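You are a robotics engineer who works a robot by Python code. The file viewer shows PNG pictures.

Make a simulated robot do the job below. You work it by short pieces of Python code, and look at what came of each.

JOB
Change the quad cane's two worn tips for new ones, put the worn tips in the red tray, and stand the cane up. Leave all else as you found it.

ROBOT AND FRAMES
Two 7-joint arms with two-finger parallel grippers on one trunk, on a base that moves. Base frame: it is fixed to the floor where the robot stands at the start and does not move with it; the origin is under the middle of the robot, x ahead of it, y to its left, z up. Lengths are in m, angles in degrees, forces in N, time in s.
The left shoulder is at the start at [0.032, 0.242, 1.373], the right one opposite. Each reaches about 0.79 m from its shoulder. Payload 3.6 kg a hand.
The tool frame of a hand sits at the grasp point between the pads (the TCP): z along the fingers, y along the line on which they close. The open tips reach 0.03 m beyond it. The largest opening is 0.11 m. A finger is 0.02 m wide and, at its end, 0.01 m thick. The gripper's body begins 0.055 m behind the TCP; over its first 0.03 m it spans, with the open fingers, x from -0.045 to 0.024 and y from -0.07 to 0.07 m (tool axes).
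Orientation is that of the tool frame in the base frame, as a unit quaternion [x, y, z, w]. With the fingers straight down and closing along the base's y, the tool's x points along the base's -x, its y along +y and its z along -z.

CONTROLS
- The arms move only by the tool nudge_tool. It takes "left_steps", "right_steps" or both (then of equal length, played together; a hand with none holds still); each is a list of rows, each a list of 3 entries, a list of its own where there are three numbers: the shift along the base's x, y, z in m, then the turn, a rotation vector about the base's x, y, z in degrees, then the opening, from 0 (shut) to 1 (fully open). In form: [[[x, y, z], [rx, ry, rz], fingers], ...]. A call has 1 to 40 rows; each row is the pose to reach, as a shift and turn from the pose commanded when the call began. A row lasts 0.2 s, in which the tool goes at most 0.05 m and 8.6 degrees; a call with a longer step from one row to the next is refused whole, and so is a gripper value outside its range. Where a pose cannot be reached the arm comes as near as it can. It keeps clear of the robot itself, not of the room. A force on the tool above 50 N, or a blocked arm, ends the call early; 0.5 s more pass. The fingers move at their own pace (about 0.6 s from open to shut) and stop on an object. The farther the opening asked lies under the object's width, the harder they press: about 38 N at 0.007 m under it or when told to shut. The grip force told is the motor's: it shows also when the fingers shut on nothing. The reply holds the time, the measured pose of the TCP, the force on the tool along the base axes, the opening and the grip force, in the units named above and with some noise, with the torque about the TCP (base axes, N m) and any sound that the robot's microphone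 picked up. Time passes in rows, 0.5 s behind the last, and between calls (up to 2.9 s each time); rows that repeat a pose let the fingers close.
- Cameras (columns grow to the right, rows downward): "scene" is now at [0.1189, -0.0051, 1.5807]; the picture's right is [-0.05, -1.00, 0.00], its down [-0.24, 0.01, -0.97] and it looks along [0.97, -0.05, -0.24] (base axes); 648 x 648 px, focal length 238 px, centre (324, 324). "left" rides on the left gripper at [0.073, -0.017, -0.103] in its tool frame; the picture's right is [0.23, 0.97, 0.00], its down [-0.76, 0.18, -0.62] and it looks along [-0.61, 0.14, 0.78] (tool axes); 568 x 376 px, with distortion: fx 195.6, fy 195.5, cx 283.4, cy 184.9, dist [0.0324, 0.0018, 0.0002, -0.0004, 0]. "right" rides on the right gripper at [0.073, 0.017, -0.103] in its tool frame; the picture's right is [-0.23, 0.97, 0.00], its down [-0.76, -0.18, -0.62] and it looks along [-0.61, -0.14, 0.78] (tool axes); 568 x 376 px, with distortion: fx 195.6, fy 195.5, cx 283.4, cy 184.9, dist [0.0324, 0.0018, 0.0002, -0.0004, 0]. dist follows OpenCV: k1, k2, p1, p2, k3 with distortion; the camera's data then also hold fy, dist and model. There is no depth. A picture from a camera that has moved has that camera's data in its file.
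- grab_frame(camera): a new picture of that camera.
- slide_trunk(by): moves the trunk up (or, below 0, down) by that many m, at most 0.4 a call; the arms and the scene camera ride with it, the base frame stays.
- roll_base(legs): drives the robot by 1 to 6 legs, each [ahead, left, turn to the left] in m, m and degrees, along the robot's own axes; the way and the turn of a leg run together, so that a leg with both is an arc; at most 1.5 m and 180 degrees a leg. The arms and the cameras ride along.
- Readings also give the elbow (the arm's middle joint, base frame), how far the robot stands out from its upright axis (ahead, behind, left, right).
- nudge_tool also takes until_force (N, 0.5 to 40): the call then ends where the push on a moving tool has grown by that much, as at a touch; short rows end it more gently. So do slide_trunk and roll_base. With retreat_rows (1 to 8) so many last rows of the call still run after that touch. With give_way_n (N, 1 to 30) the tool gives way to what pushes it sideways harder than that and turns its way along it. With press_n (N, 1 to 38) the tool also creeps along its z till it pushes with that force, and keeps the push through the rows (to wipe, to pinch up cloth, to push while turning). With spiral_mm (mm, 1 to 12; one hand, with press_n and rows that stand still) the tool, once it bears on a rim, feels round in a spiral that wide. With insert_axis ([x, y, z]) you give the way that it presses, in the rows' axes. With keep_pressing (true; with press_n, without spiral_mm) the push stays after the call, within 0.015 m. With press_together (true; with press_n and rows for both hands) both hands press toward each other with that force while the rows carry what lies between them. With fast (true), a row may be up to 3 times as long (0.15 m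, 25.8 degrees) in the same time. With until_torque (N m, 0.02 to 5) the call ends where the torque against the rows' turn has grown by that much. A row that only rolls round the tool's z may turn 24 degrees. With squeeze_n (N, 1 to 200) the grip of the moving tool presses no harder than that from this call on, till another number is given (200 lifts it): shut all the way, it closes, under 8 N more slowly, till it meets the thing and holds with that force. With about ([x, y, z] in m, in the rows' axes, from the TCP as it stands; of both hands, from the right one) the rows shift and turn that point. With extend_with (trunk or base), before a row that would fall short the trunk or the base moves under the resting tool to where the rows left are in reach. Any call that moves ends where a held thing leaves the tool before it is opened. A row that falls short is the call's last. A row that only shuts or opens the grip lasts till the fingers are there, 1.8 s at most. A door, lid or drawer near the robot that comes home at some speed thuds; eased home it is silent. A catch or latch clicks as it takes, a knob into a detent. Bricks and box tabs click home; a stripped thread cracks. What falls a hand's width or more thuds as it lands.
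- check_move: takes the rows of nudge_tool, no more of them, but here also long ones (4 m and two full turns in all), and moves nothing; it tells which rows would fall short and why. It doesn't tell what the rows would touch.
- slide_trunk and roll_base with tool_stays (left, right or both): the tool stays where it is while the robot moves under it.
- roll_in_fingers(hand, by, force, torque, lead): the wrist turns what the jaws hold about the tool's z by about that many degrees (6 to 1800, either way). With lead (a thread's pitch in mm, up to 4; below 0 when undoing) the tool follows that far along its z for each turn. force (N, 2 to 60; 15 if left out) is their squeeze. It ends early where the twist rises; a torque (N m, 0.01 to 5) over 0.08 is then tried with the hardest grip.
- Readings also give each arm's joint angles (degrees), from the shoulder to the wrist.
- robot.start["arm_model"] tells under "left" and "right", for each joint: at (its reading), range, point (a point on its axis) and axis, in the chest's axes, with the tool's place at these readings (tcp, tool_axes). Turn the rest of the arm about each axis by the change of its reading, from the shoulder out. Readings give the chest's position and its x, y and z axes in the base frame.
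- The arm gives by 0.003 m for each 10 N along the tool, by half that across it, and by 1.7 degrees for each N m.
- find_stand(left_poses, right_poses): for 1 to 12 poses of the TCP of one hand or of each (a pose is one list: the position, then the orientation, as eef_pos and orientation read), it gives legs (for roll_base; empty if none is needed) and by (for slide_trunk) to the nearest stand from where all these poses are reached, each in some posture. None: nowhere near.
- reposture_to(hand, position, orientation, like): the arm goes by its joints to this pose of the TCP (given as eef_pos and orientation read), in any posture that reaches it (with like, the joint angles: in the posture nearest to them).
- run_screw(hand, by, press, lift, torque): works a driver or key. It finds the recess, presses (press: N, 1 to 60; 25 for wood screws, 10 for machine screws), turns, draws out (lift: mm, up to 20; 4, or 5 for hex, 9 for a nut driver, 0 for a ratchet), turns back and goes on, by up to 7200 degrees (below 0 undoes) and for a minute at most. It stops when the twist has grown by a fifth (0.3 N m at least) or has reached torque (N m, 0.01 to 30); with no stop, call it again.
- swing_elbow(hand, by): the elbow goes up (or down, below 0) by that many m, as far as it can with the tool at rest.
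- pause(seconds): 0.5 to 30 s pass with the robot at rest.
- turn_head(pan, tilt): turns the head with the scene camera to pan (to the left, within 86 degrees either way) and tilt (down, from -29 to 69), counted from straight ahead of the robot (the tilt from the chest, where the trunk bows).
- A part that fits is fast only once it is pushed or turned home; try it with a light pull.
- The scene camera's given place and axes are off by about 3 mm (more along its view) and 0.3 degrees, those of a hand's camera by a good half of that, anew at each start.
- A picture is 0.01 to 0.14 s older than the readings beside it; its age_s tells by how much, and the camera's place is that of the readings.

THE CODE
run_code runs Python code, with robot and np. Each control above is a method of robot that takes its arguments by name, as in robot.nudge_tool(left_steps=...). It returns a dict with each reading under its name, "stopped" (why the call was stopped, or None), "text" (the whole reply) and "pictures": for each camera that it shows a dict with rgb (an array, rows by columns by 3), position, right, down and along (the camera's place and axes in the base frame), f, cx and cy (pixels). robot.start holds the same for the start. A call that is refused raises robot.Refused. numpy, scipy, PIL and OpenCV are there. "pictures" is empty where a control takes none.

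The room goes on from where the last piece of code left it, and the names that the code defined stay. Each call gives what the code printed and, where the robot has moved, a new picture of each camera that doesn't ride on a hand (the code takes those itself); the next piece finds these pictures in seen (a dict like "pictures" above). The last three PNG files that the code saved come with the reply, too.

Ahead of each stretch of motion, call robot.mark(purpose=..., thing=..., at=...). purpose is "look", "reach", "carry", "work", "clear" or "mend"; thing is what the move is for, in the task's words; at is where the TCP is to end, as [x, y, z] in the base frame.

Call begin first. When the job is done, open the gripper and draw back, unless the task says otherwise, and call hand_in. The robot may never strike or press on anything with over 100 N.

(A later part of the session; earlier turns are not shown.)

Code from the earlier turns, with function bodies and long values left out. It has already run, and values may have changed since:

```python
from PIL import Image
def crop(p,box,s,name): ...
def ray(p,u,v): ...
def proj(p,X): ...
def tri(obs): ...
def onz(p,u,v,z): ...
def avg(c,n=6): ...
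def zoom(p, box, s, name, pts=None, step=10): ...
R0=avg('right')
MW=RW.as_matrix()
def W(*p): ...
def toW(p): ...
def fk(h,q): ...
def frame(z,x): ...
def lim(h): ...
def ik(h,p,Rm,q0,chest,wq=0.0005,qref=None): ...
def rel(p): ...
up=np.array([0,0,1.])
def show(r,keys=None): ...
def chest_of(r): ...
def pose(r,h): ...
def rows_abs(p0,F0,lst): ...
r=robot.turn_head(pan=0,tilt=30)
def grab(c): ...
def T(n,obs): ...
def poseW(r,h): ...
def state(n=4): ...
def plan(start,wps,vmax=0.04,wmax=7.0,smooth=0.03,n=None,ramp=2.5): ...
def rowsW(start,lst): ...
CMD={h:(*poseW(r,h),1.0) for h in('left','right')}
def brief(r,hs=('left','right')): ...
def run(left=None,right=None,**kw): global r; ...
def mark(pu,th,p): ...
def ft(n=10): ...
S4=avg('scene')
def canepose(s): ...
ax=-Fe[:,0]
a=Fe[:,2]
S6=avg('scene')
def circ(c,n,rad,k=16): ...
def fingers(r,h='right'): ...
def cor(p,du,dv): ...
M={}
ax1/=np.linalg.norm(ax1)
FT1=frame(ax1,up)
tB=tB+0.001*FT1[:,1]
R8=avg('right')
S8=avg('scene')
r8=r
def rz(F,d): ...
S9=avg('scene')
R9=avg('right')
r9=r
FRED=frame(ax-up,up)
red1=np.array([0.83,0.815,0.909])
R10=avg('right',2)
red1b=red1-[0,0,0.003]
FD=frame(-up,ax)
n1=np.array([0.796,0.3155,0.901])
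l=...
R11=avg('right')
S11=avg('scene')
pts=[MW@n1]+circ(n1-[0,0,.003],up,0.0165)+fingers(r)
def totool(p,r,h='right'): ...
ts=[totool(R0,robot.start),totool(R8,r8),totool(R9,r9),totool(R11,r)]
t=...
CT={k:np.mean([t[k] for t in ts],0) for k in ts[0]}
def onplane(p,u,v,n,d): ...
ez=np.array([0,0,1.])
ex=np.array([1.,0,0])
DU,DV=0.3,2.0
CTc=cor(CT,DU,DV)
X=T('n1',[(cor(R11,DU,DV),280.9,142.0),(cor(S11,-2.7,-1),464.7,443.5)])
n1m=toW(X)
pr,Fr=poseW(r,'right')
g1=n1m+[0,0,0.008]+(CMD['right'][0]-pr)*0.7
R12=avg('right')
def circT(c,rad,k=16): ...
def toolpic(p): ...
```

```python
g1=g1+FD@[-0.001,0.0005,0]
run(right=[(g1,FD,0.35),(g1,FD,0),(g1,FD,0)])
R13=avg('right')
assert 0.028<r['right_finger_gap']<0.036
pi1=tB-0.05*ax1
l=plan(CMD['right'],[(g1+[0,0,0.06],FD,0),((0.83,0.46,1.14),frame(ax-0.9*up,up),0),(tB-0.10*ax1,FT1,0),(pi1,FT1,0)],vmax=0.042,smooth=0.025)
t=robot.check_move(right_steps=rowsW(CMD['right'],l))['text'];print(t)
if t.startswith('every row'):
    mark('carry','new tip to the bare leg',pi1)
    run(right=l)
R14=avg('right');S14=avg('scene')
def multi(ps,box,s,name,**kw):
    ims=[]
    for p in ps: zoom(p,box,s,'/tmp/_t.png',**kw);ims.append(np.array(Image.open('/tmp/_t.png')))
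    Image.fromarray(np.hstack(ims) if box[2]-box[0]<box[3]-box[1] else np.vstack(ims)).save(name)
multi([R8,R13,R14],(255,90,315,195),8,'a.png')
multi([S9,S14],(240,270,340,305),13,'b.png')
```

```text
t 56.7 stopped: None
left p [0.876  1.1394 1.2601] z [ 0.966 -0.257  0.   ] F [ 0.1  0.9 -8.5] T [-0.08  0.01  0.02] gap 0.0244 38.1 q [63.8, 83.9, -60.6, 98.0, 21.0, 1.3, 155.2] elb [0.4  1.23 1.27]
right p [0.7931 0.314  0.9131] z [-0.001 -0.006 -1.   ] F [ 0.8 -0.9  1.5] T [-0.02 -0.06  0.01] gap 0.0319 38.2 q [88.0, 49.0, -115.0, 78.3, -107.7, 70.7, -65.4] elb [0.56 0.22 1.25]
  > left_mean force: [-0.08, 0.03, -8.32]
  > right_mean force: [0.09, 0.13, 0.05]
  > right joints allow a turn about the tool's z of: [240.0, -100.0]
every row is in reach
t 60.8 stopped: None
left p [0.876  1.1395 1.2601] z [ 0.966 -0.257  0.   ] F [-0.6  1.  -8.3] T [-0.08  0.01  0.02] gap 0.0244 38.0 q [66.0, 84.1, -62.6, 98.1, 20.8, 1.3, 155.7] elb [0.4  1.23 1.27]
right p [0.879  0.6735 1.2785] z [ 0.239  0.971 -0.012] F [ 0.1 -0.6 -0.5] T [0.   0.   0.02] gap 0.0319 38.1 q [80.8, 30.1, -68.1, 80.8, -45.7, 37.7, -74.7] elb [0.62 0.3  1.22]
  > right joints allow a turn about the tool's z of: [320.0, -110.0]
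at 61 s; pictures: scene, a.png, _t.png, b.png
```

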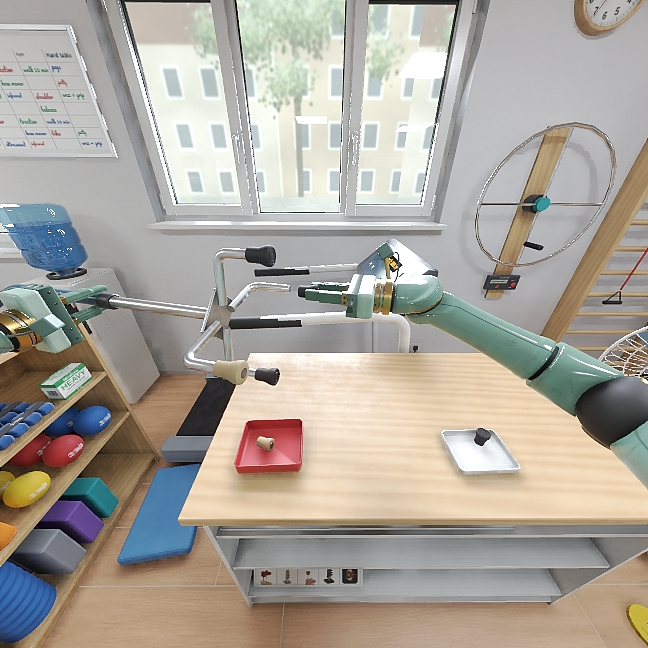

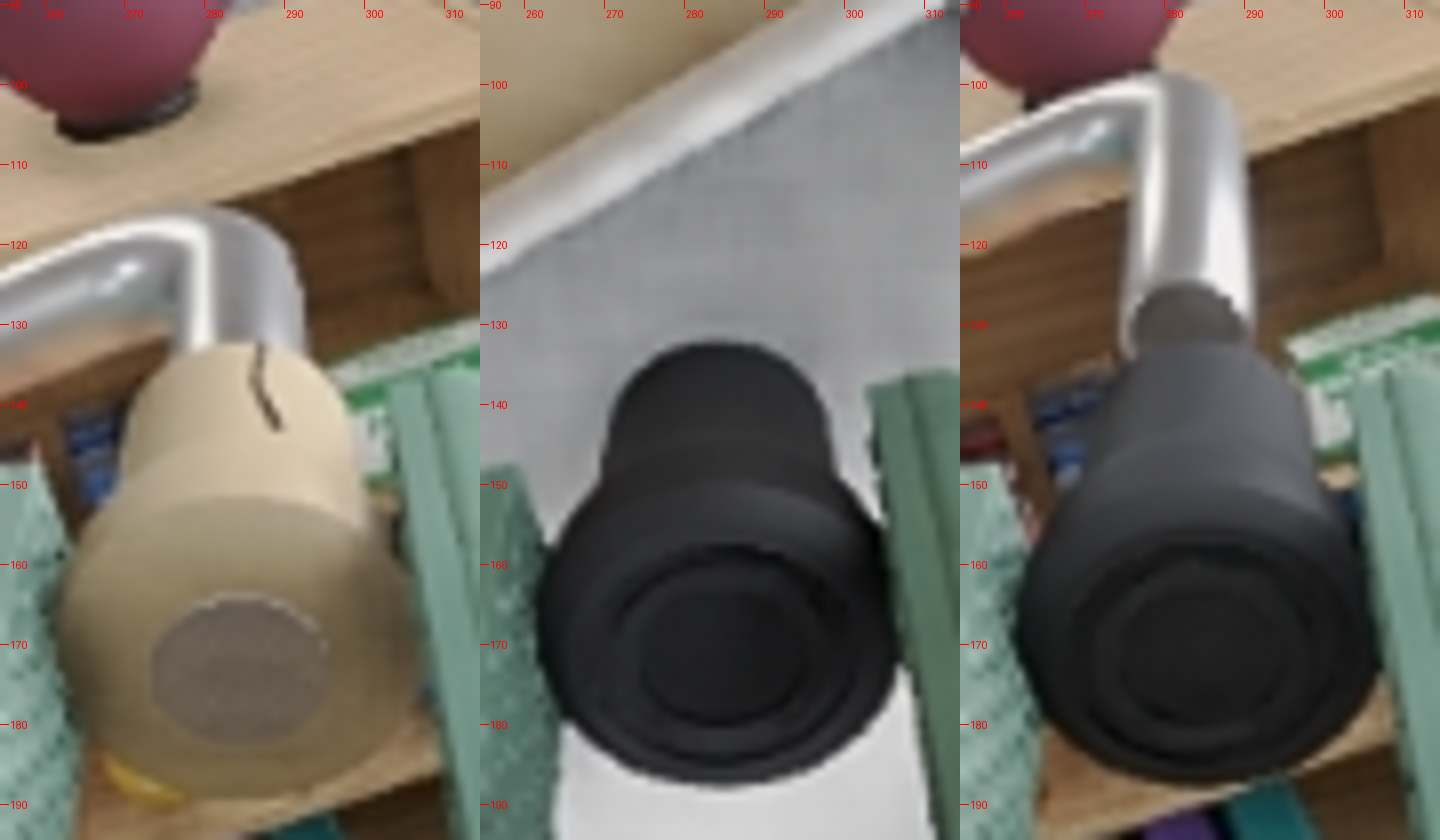

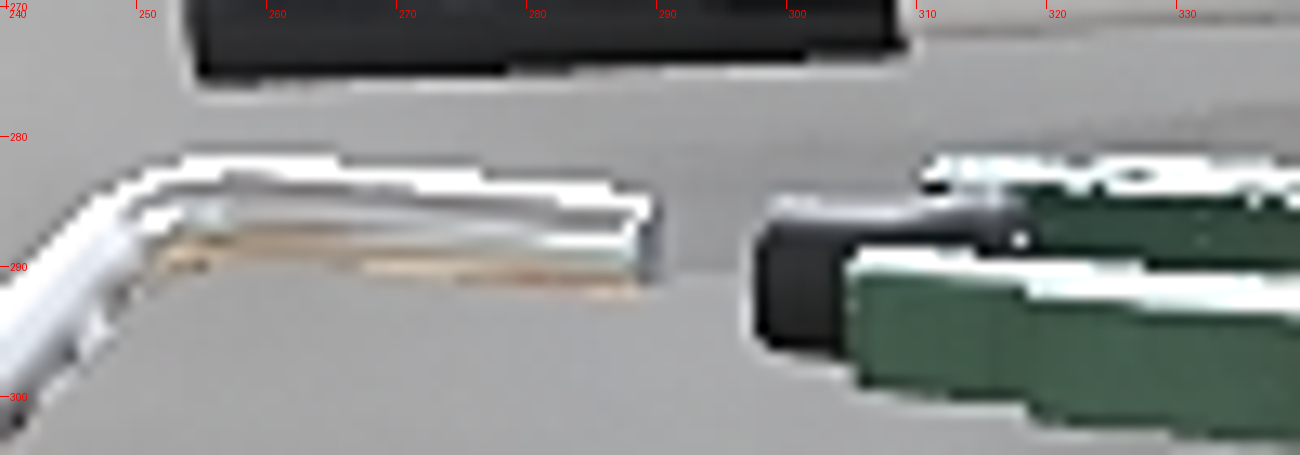

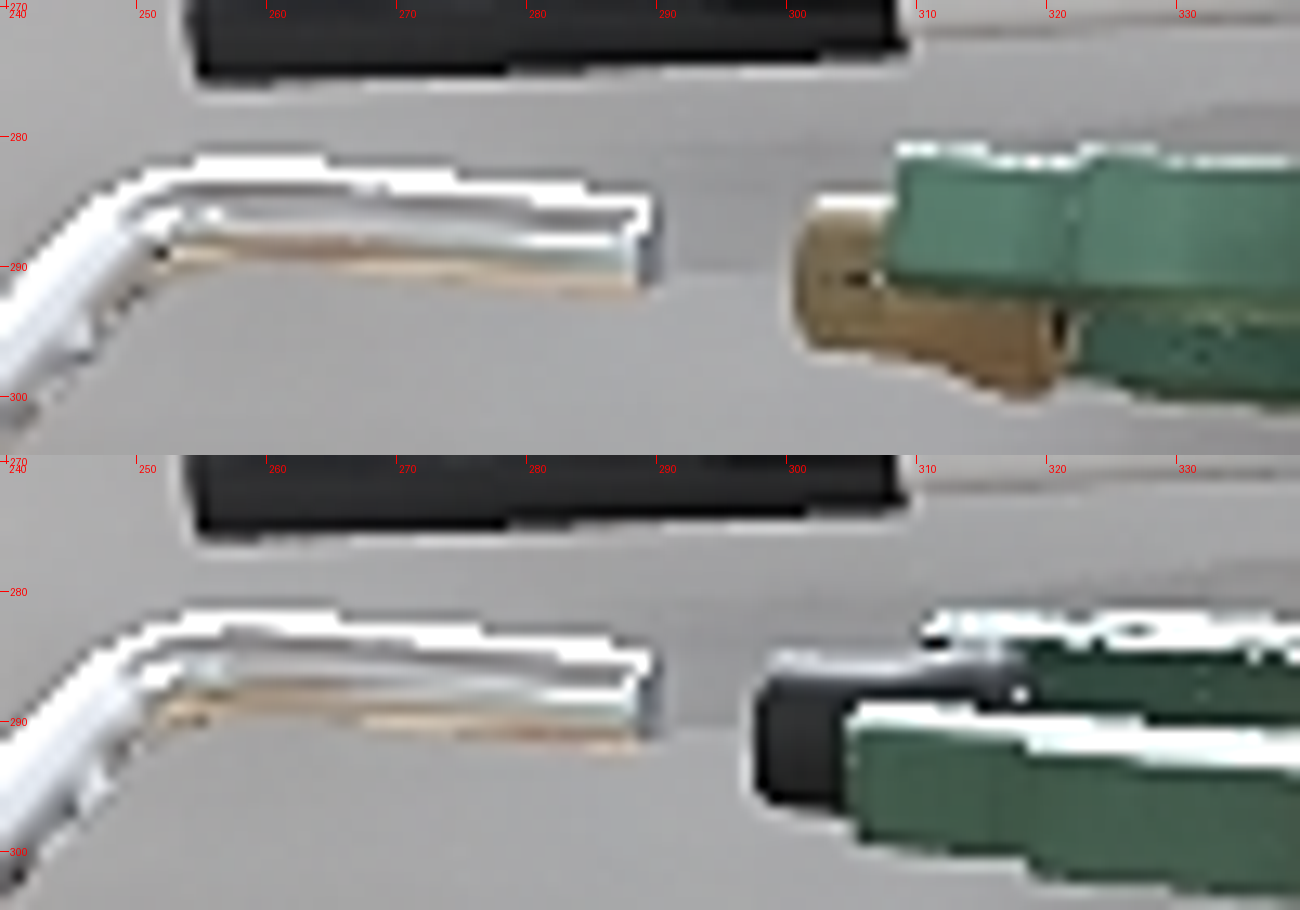

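```python
import io,os
def multi(ps,box,s,name,**kw):
    ims=[]
    for p in ps:
        b=io.BytesIO();b.name='x.bmp';zoom(p,box,s,b,**kw);b.seek(0);ims.append(np.array(Image.open(b)))
    Image.fromarray(np.hstack(ims) if box[2]-box[0]<box[3]-box[1] else np.vstack(ims)).save(name)
pr,Fr=poseW(r,'right')
Rc=cor(R14,DU,DV);Sc=cor(S14,-2.5,-0.8)
leg=toW(T('leg',[(Rc,282.8,131.5),(Sc,289.3,288.1)]));mo=toW(T('mouth',[(Rc,284.3,144.3),(Sc,299.3,290.6)]))
print(Fr.T@(leg-pr),Fr.T@(mo-pr),Fr.T@(leg-mo))
print(onplane(CTc,282.8,131.5,ez,0.069),onplane(CTc,284.3,144.3,ez,0.048))
print('cmd-meas',Fr.T@(CMD['right'][0]-pr),'worn grip pose',Fr.T@(poseW(r8,'right')[0]-pr))
g=S14['rgb'].astype(float).mean(2)
for c in(265,275,285,300,302):print(c,g[279:300,c].round())
g=S6['rgb'].astype(float)
for c in(272,278,280):print(c,(g[279:300,c,0]-g[279:300,c,2]).round())
```

```text
leg [0.8954 0.7423 1.279 ] [array([0., 0.]), array([-0., -0.])]
mouth [0.8909 0.7216 1.2758] [array([-0. ,  0.7]), array([-0.1, -0.3])]
[ 0.0014 -0.0006  0.0707] [-0.0021  0.0001  0.0496] [ 0.0034 -0.0006  0.0211]
[ 0.0018 -0.0006  0.069 ] [-0.0008  0.0001  0.048 ]
cmd-meas [ 0.0002  0.0009 -0.0007] worn grip pose [0.002  0.0002 0.051 ]
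265 [169. 169. 154. 255. 255. 121. 158. 193. 131. 163. 149. 152. 166. 166. 165. 165. 166. 166. 167. 167. 167.]
275 [167. 165. 165. 141. 255. 255. 122. 161. 197. 177. 154. 185. 145. 168. 168. 167. 168. 168. 168. 168. 168.]
285 [162. 163. 160. 160. 134. 255. 255. 135. 141. 255. 162. 167. 132. 183. 167. 169. 169. 169. 169. 170. 168.]
300 [159. 157. 149. 152. 150. 140. 222. 166.  78.  47.  51.  51.  48.  43.  40.  38.  33.  13. 170. 181. 171.]
302 [159. 152. 147. 150. 151. 139. 209. 198.  85.  50.  50.  50.  47.  43.  40.  36.  34.  16. 113. 189. 169.]
272 [-2. -1. -1. -1.  0. -3. -3. -7. -5.  7. 28. 33. 18.  4. -1. -1. -1. -1. -1. -1. -2.]
278 [-1.  1.  2.  0. 25. 37. 44. 46. 46. 45. 44. 43. 41. 35. 22.  7. -1. -3. -2. -2. -3.]
280 [-1.  0.  3.  0. 24. 37. 44. 47. 47. 47. 47. 46. 46. 41. 28. 10.  0. -3. -2. -2. -3.]
at 61 s; pictures: none, as the robot has not moved
```

```python
b1=pi1+FT1@[0.0027,-0.001,0]
mark('work','new tip onto the leg',b1+0.05*ax1)
run(right=[(b1+d*ax1,FT1,0) for d in(0.004,0.009,0.013,0.017,0.020,0.023,0.026,0.029)],until_force=8)
R15=avg('right');S15=avg('scene')
print('depth',FT1.T@(poseW(r,'right')[0]-b1))
multi([R8,R15],(255,90,315,195),8,'a.png')
multi([S8,S15],(240,270,340,305),13,'b.png')
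```

```text
t 62.9 stopped: None
left p [0.876  1.1396 1.2598] z [ 0.966 -0.257  0.   ] F [ 0.2 -0.2 -8.9] T [-0.09  0.01 -0.01] gap 0.0244 38.3 q [66.0, 84.1, -62.7, 98.1, 20.7, 1.4, 155.6] elb [0.4  1.23 1.27]
right p [0.8843 0.701  1.2807] z [ 0.237  0.972 -0.012] F [-0.2  0.5  0. ] T [-0.03 -0.03  0.01] gap 0.0319 37.9 q [82.1, 25.7, -69.1, 77.6, -46.5, 36.1, -73.4] elb [0.63 0.33 1.23]
  > right joints allow a turn about the tool's z of: [320.0, -110.0]
depth [-0.0005 -0.0014  0.0287]
at 63 s; pictures: scene, a.png, b.png
```

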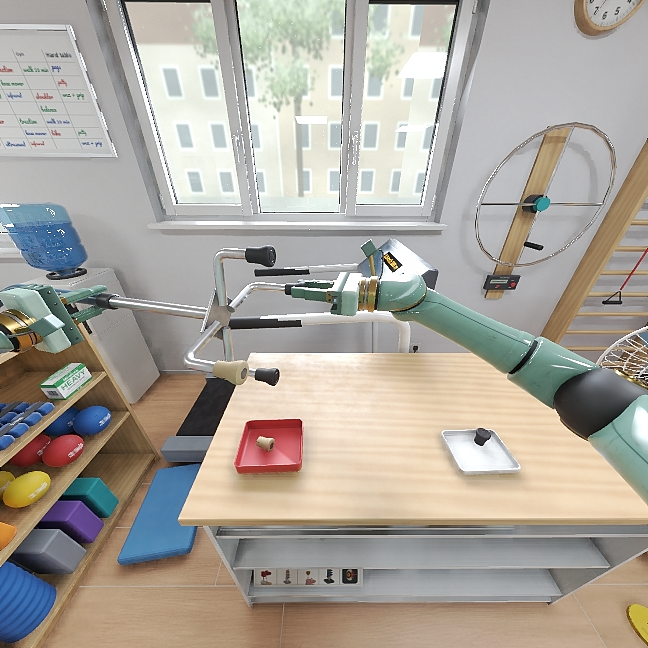

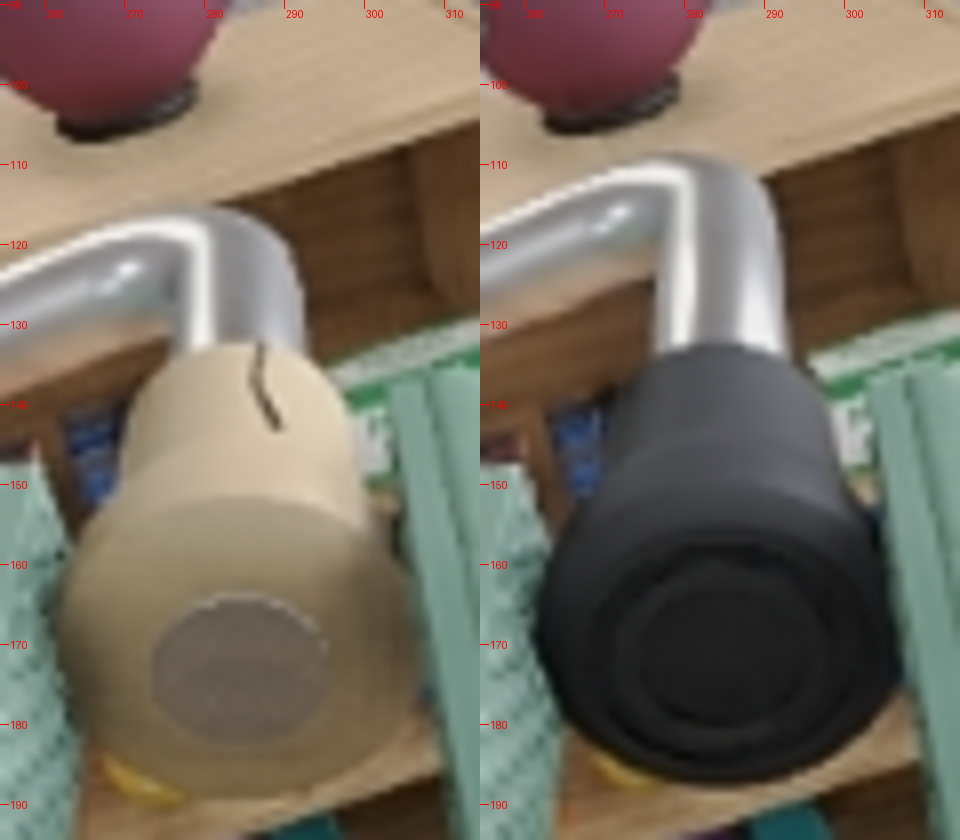

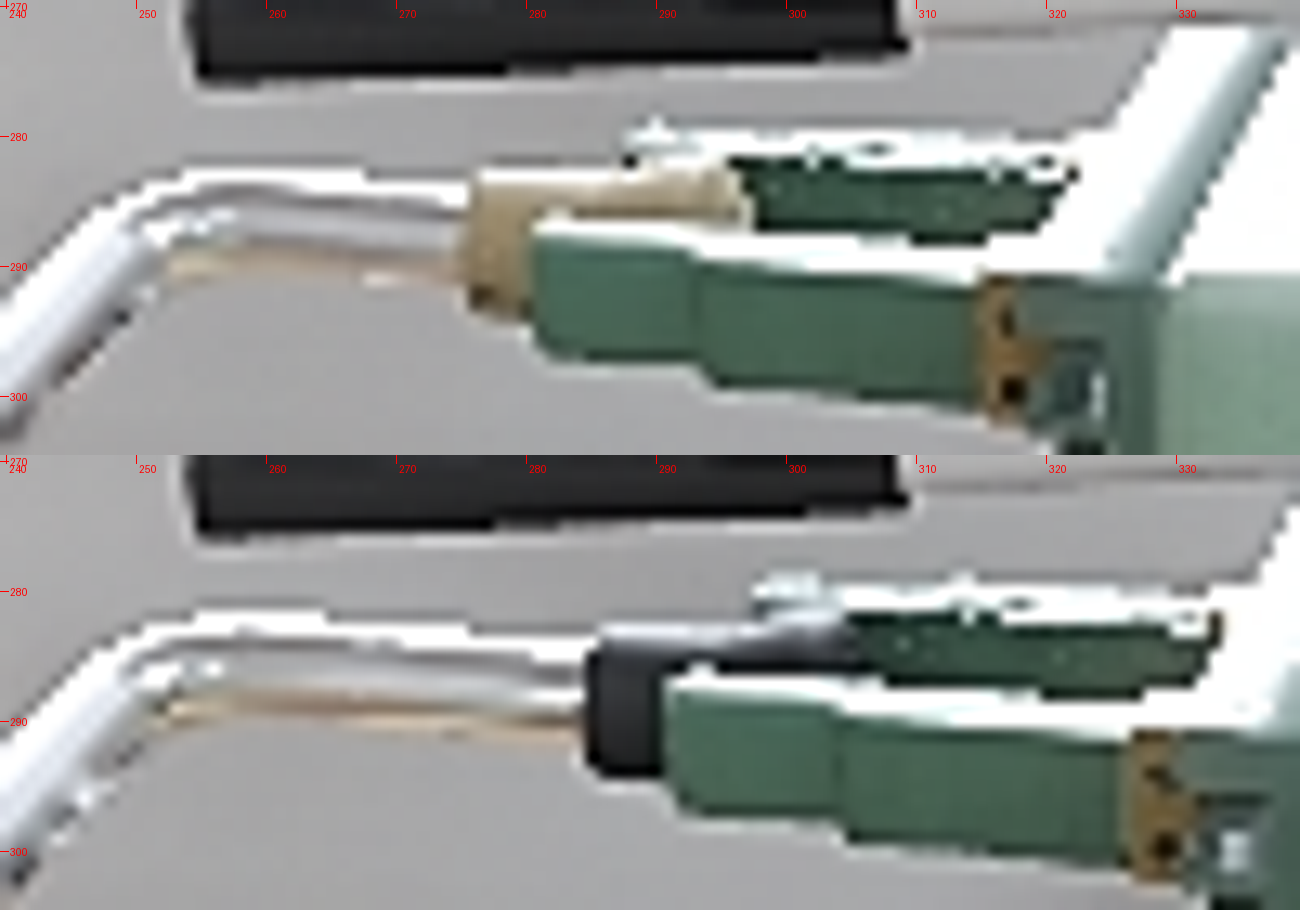

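```python
ds=[0.033,0.037,0.041,0.044,0.047,0.05,0.052,0.054,0.056,0.058,0.060,0.062,0.064,0.066,0.068]
run(right=[(b1+d*ax1,rz(FT1,30*(i+1)/len(ds)),0) for i,d in enumerate(ds)],until_force=28)
R16=avg('right',3);S16=avg('scene',3)
print('depth',FT1.T@(poseW(r,'right')[0]-b1))
multi([R8,R16],(255,90,315,195),8,'a.png')
multi([S8,S16],(240,270,340,305),13,'b.png')
```

```text
t 66.5 stopped: None
left p [0.8748 1.1497 1.2604] z [ 0.971 -0.239 -0.005] F [-1.2 20.1 -9.4] T [-0.07  0.    0.08] gap 0.0244 37.7 q [65.9, 84.7, -62.7, 97.6, 20.8, 1.2, 155.7] elb [0.4  1.23 1.27]
right p [0.8978 0.7313 1.2814] z [ 0.25   0.968 -0.012] F [  0.4 -20.5   1.5] T [-0.14 -0.04 -0.09] gap 0.0319 37.9 q [85.7, 21.0, -74.4, 72.2, -38.8, 33.0, -47.7] elb [0.64 0.35 1.24]
  > right joints allow a turn about the tool's z of: [290.0, -140.0]
  > heard: snap
depth [0.0004 0.0045 0.0613]
at 67 s; pictures: scene, a.png, b.png
```

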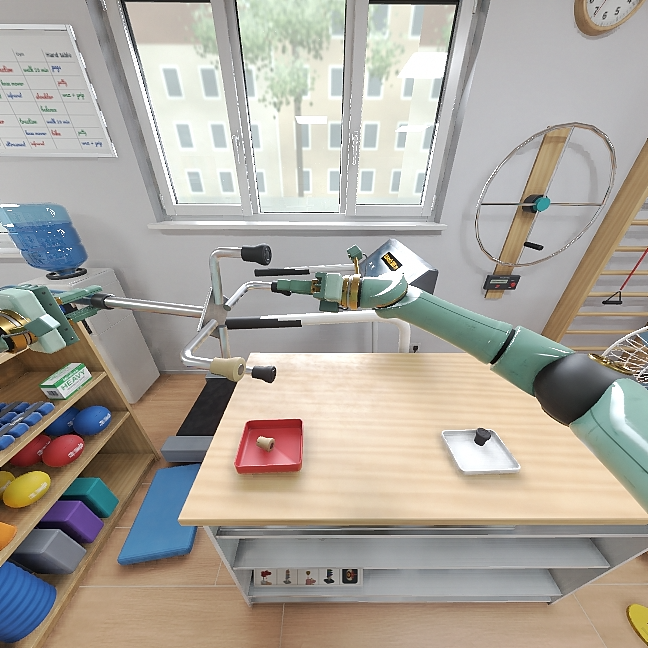

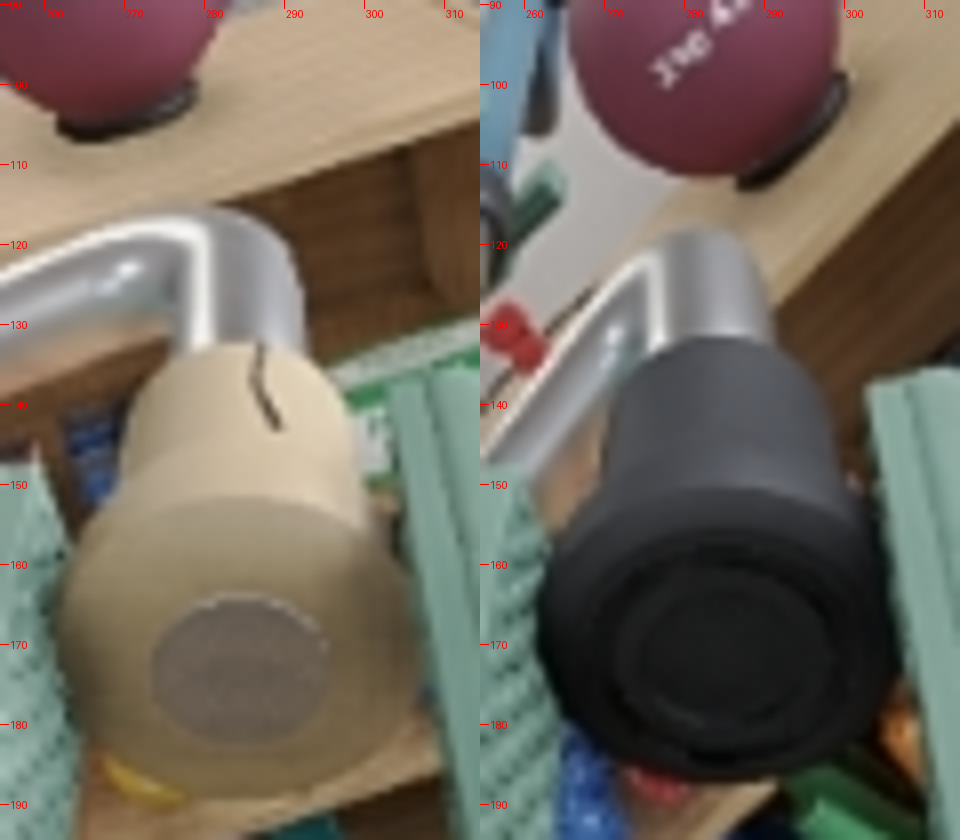

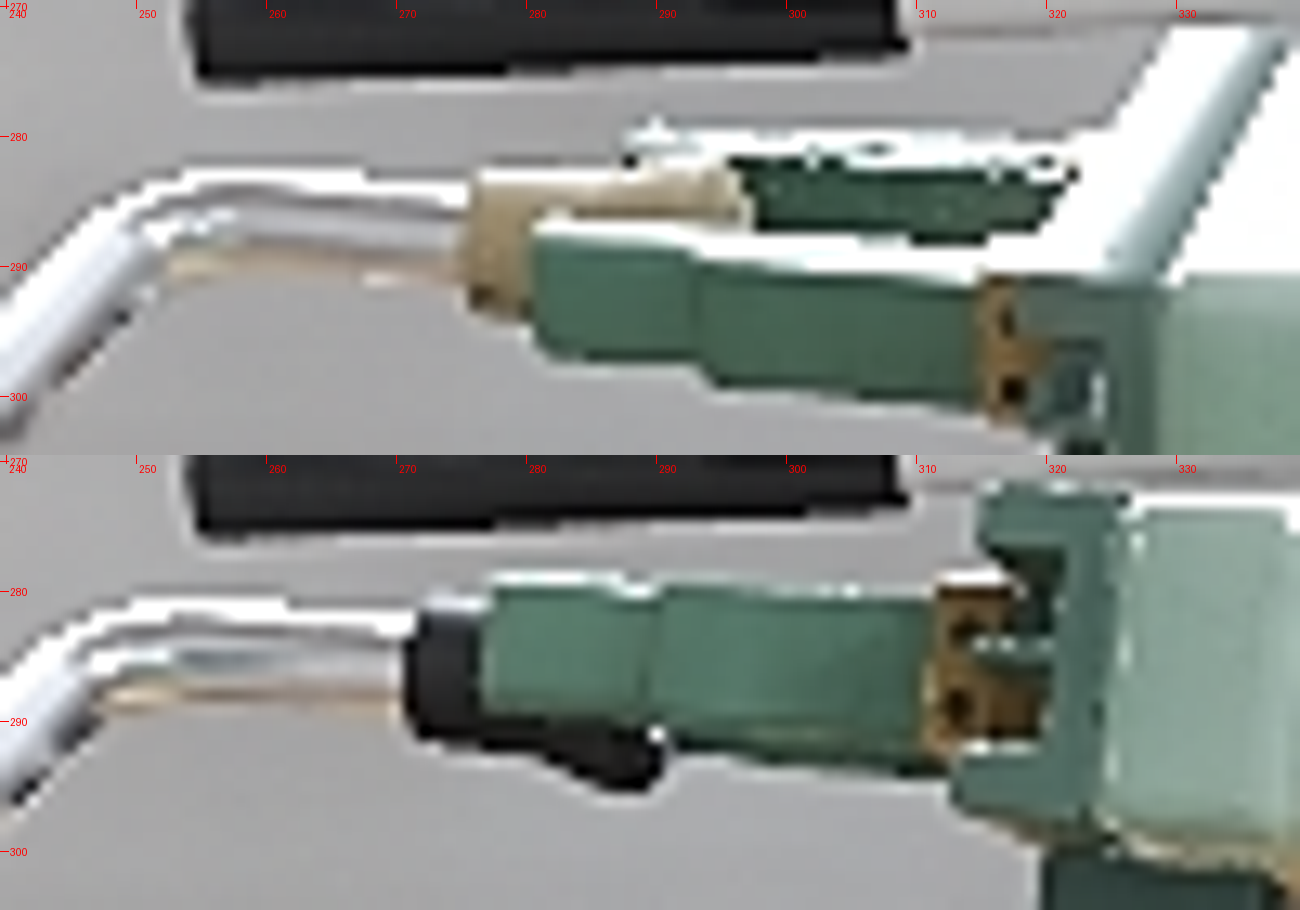

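```python
F30=rz(FT1,30)
mark('work','new tip, light pull',b1+0.046*ax1)
run(right=[(b1+d*ax1,F30,0) for d in(0.062,0.055,0.05,0.046,0.046,0.046)])
print('depth',FT1.T@(poseW(r,'right')[0]-b1))
R17=avg('right',3);S17=avg('scene',3)
multi([R16,R17],(255,90,315,195),8,'a.png')
multi([S8,S17],(240,270,340,305),13,'b.png')
```

```text
t 68.0 stopped: None
left p [0.8744 1.1394 1.261 ] z [ 0.965 -0.264  0.   ] F [-0.2 -2.5 -8.5] T [ 0.01  0.01 -0.19] gap 0.0244 37.7 q [66.3, 84.1, -63.1, 98.2, 20.6, 1.7, 155.6] elb [0.4  1.23 1.26]
right p [0.888  0.719  1.2809] z [ 0.241  0.971 -0.007] F [-0.2  2.4 -0.4] T [-0.02 -0.02 -0.05] gap 0.0319 38.0 q [85.1, 23.6, -74.1, 75.5, -38.8, 32.9, -47.3] elb [0.63 0.34 1.24]
  > left_mean force: [-2.37, -1.85, -8.45]
  > right_mean force: [2.02, 1.35, -0.15]
  > right joints allow a turn about the tool's z of: [290.0, -140.0]
depth [-0.0002 -0.002   0.047 ]
at 68 s; pictures: scene, a.png, b.png
```

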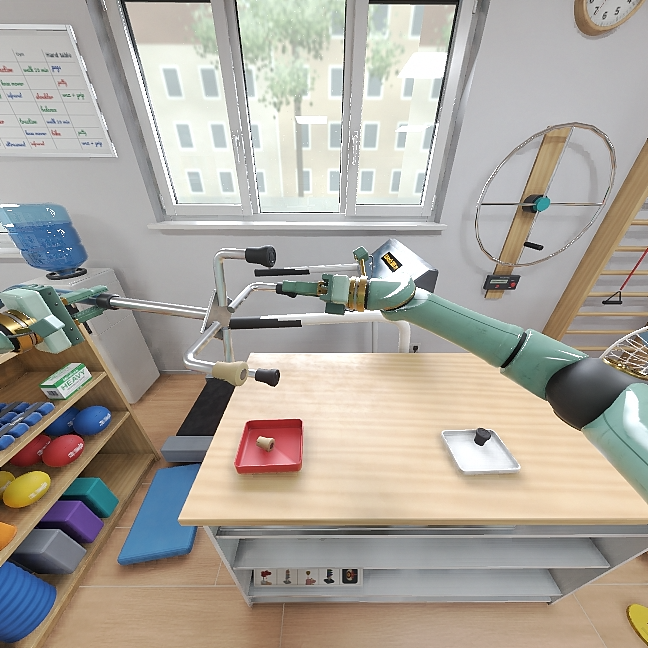

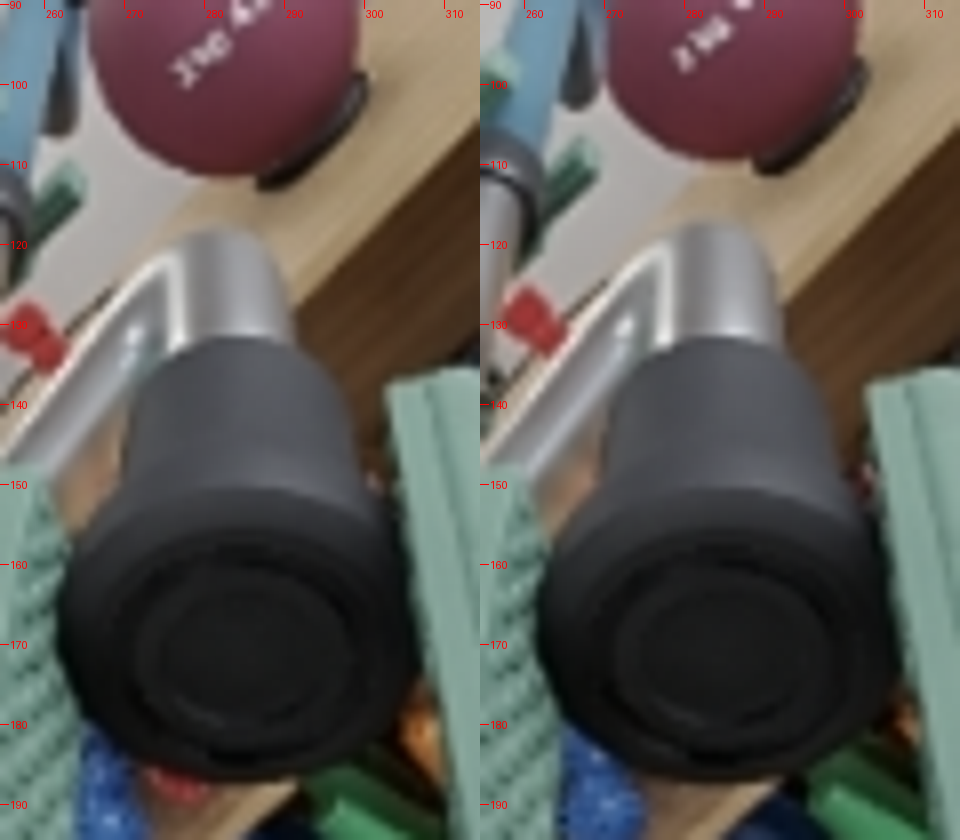

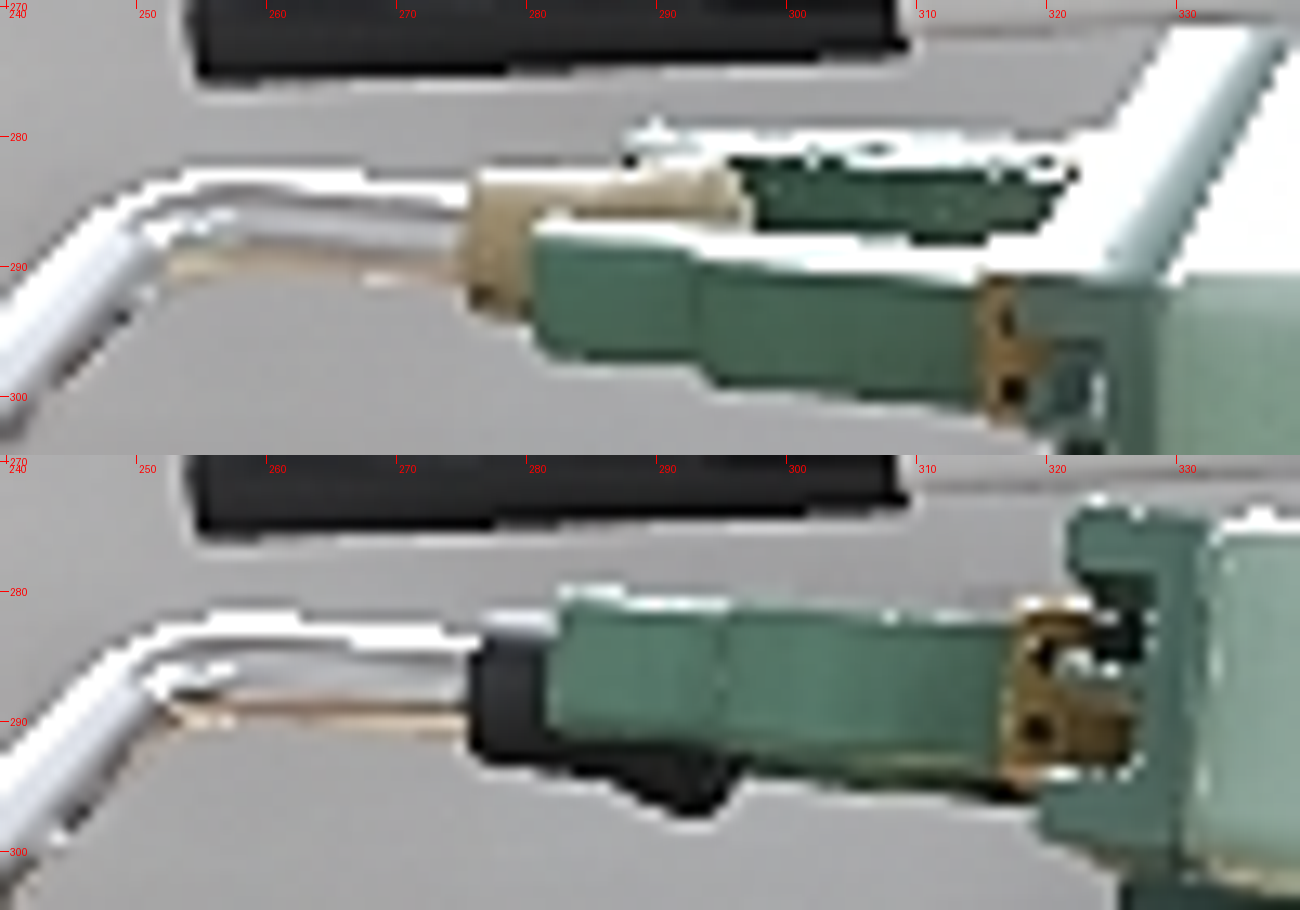

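```python
run(right=[(b1+d*ax1,F30,0) for d in(0.0425,0.0425,0.0425)])
print('depth',FT1.T@(poseW(r,'right')[0]-b1))
R18=avg('right',3);S18=avg('scene',3)
multi([R17,R18],(255,90,315,195),8,'a.png')
```

```text
t 68.7 stopped: None
left p [0.8751 1.1373 1.26  ] z [ 0.965 -0.264  0.   ] F [ 0.3 -5.9 -7.9] T [ 0.05  0.02 -0.19] gap 0.0244 37.4 q [66.3, 84.1, -63.2, 98.3, 20.5, 1.7, 155.6] elb [0.4  1.23 1.26]
right p [0.8871 0.7177 1.2808] z [ 0.24   0.971 -0.008] F [-0.2  5.4 -0.4] T [-0.03  0.01 -0.03] gap 0.0319 38.2 q [85.0, 23.9, -74.0, 75.8, -38.8, 33.1, -47.5] elb [0.63 0.33 1.24]
  > left_mean force: [-4.52, -4.59, -8.75]
  > right_mean force: [4.48, 4.22, -0.3]
  > right joints allow a turn about the tool's z of: [290.0, -140.0]
depth [-0.0003 -0.0026  0.0456]
at 69 s; pictures: scene, a.png
```

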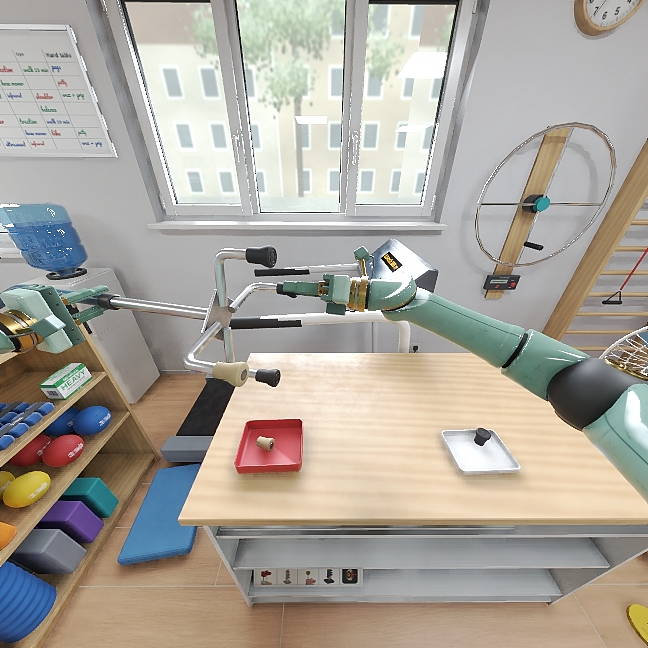

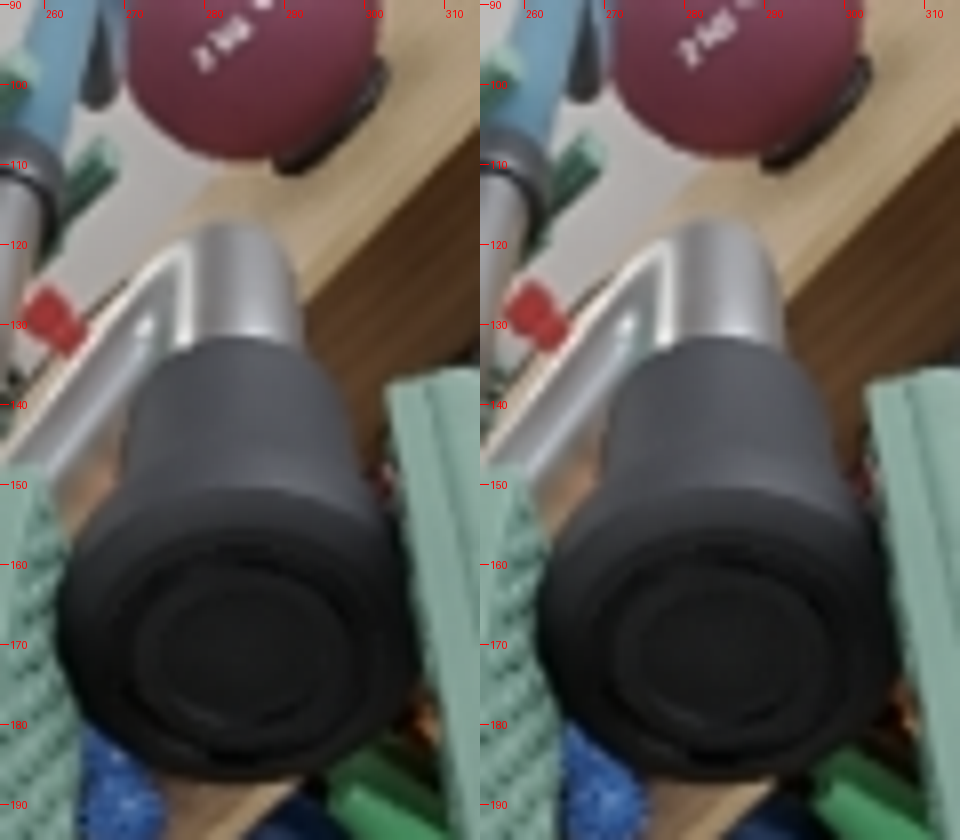

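```python
pn=b1+0.049*ax1
mark('clear','new tip',pn-0.05*ax1)
run(right=[(pn,F30,0),(pn,F30,0.46),(pn,F30,0.48)])
tC=M['C']-0.008*ax1
l=plan(CMD['right'],[(pn-0.062*ax1,rz(FT1,22),0.48),(tC-0.072*ax1+0.03*a,FT1,0.48),(tC-0.05*ax1,FT1,0.48)],vmax=0.035,smooth=0.015)
t=robot.check_move(right_steps=rowsW(CMD['right'],l+[(tC,FT1,.48)]))['text'];print(t)
if t.startswith('every row'):
    mark('reach','second worn tip',tC)
    run(right=l)
R19=avg('right');S19=avg('scene')
pts=[MW@M['C']]+circ(M['C']+0.003*ax1,ax1,0.0163)+fingers(r)
zoom(cor(R19,DU,DV),(215,80,365,200),8,'a.png',pts=pts)
zoom(cor(S19,-3,-.8),(180,235,340,400),7,'b.png',pts=pts)
```

```text
t 70.5 stopped: None
left p [0.8758 1.1399 1.261 ] z [ 0.968 -0.252 -0.002] F [-0.2  0.6 -9.1] T [-0.01  0.01 -0.15] gap 0.0244 38.7 q [65.9, 84.1, -62.5, 98.3, 20.9, 0.9, 155.7] elb [0.4  1.23 1.26]
right p [0.8907 0.7207 1.281 ] z [ 0.239  0.971 -0.01 ] F [ 0.8  0.2 -0.1] T [-0.   -0.03  0.  ] gap 0.0536 0.0 q [85.2, 23.1, -74.0, 74.6, -38.9, 33.6, -47.6] elb [0.64 0.34 1.24]
  > left_mean force: [0.27, -0.03, -8.77]
  > right_mean force: [-0.31, 0.07, -0.11]
  > right joints allow a turn about the tool's z of: [290.0, -140.0]
every row is in reach
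t 73.3 stopped: None
left p [0.8762 1.1403 1.2604] z [ 0.965 -0.264 -0.004] F [-0.4  0.4 -9.5] T [0.03 0.04 0.02] gap 0.0244 37.8 q [66.0, 84.1, -62.9, 98.0, 20.5, 1.8, 155.5] elb [0.4  1.23 1.26]
right p [0.6681 0.7286 1.2434] z [ 0.241  0.97  -0.009] F [ 1.2 -0.4 -0.5] T [0.   0.01 0.01] gap 0.0536 0.1 q [101.3, 39.0, -105.4, 131.2, -33.6, -21.9, -47.2] elb [0.6  0.26 1.31]
  > right joints allow a turn about the tool's z of: [340.0, -180.0]
at 73 s; pictures: scene, a.png, b.png
```

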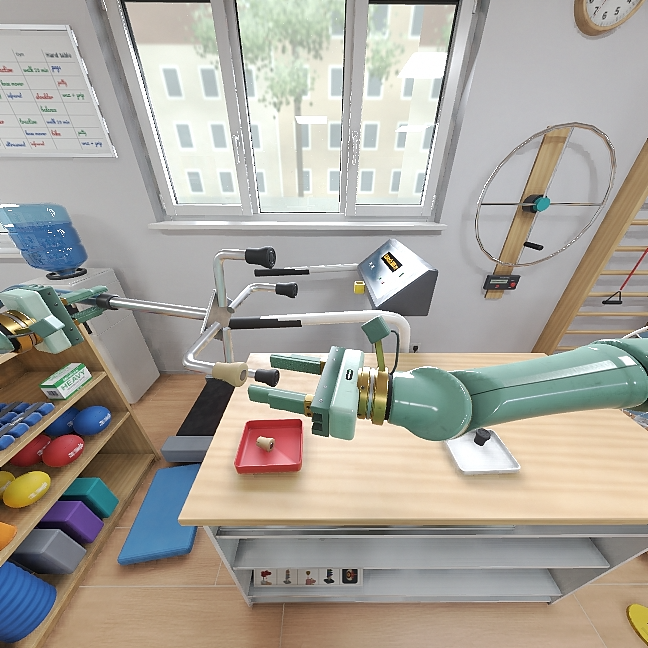

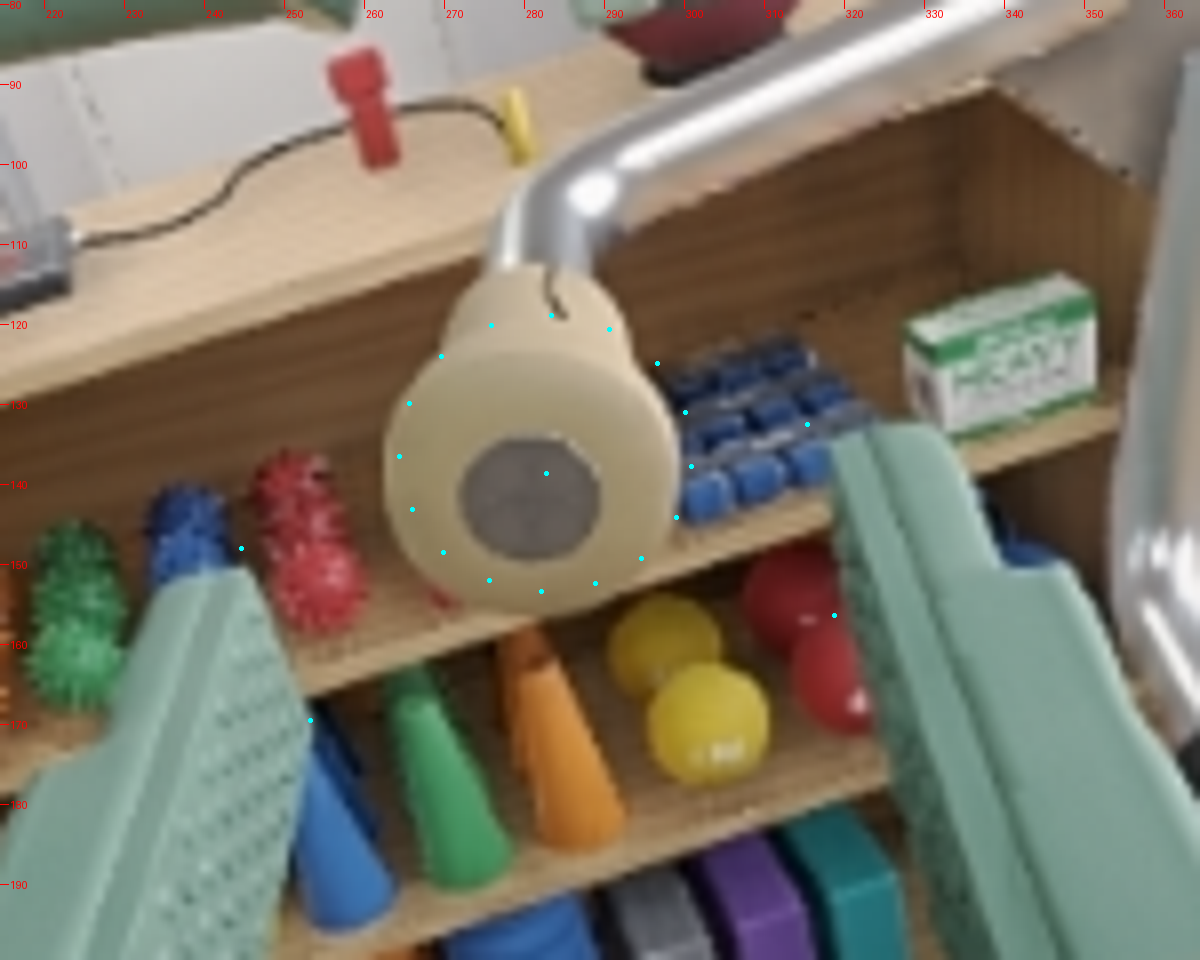

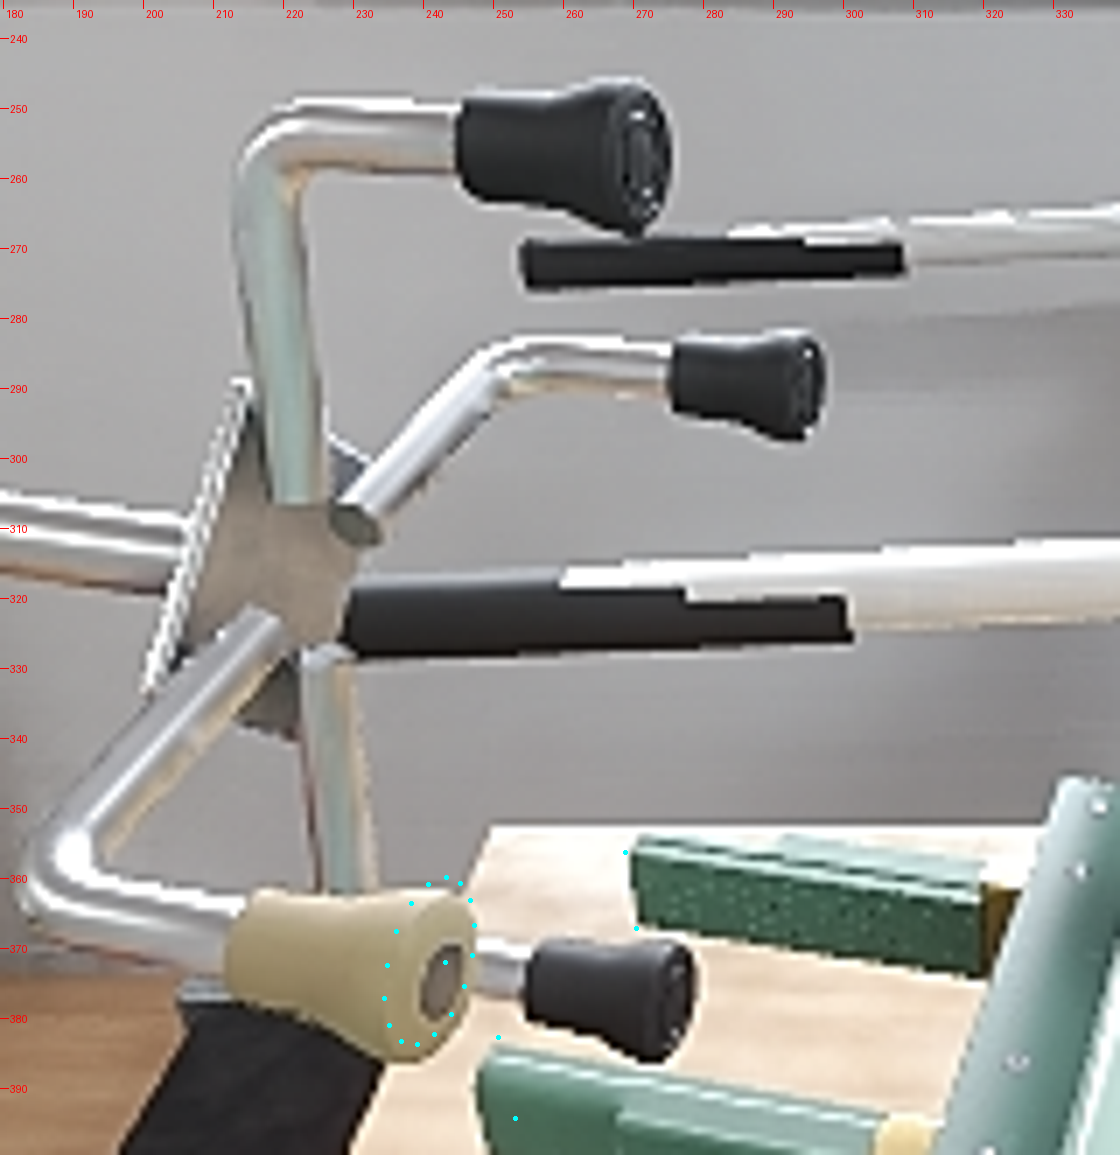

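```python
pr,Fr=poseW(r,'right')
o=onplane(CTc,280.7,141.8,ez,0.056);print(o,Fr.T@(CMD['right'][0]-pr))
tC=pr+Fr@o-0.007*ax1+0.5*(CMD['right'][0]-pr)
l=plan(CMD['right'],[(tC-0.03*ax1,FT1,0.48),(tC,FT1,0.44)],vmax=0.025,smooth=0.01,ramp=2)
run(right=l+[(tC,FT1,0.36),(tC,FT1,0),(tC,FT1,0),(tC,FT1,0)])
R20=avg('right');S20=avg('scene');r20=r
if 0.029<r['right_finger_gap']<0.035:
    mark('work','second worn tip',tC-0.055*ax1)
    ds=[0.002,0.004,0.007,0.010,0.014,0.018,0.022,0.026,0.03,0.035,0.04,0.045,0.05,0.055]
    run(right=[(tC-d*ax1,rz(FT1,40*(i+1)/len(ds)),0) for i,d in enumerate(ds)],until_force=28)
S21=avg('scene');R21=avg('right');r21=r
multi([R20,R21],(255,90,315,195),8,'a.png')
multi([S20,S21],(175,345,335,410),8,'b.png')
```

```text
[-0.0016 -0.0033  0.056 ] [-0.0015 -0.     -0.0007]
t 75.7 stopped: None
left p [0.8765 1.1404 1.2615] z [ 0.966 -0.257  0.   ] F [-0.6  0.  -8.7] T [-0.01  0.06 -0.02] gap 0.0244 38.4 q [65.9, 84.1, -62.6, 98.2, 20.8, 1.1, 155.7] elb [0.4  1.23 1.26]
right p [0.6765 0.778  1.2404] z [ 0.237  0.972 -0.012] F [-0.1  0.1  0.4] T [0.   0.   0.07] gap 0.0318 38.2 q [102.0, 28.6, -105.7, 124.9, -28.0, -26.3, -47.6] elb [0.62 0.31 1.31]
  > left_mean force: [0.39, 0.25, -8.76]
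  > right_mean force: [-0.45, -0.36, 0.12]
  > right joints allow a turn about the tool's z of: [350.0, -190.0]
t 79.0 stopped: None
left p [0.8764 1.1398 1.2616] z [ 0.966 -0.257 -0.001] F [-0.1  0.6 -7.8] T [-0.03  0.05 -0.22] gap 0.0244 38.0 q [65.8, 84.1, -62.5, 98.3, 20.9, 1.0, 155.7] elb [0.4  1.23 1.26]
right p [0.6632 0.7235 1.242 ] z [ 0.24   0.971 -0.007] F [ 0.1 -0.9 -0.5] T [0.01 0.01 0.01] gap 0.0318 38.4 q [92.0, 41.5, -95.9, 132.6, -16.3, -17.7, -30.6] elb [0.59 0.25 1.27]
  > right joints allow a turn about the tool's z of: [300.0, -220.0]
  > heard: pop
at 79 s; pictures: scene, a.png, b.png
```

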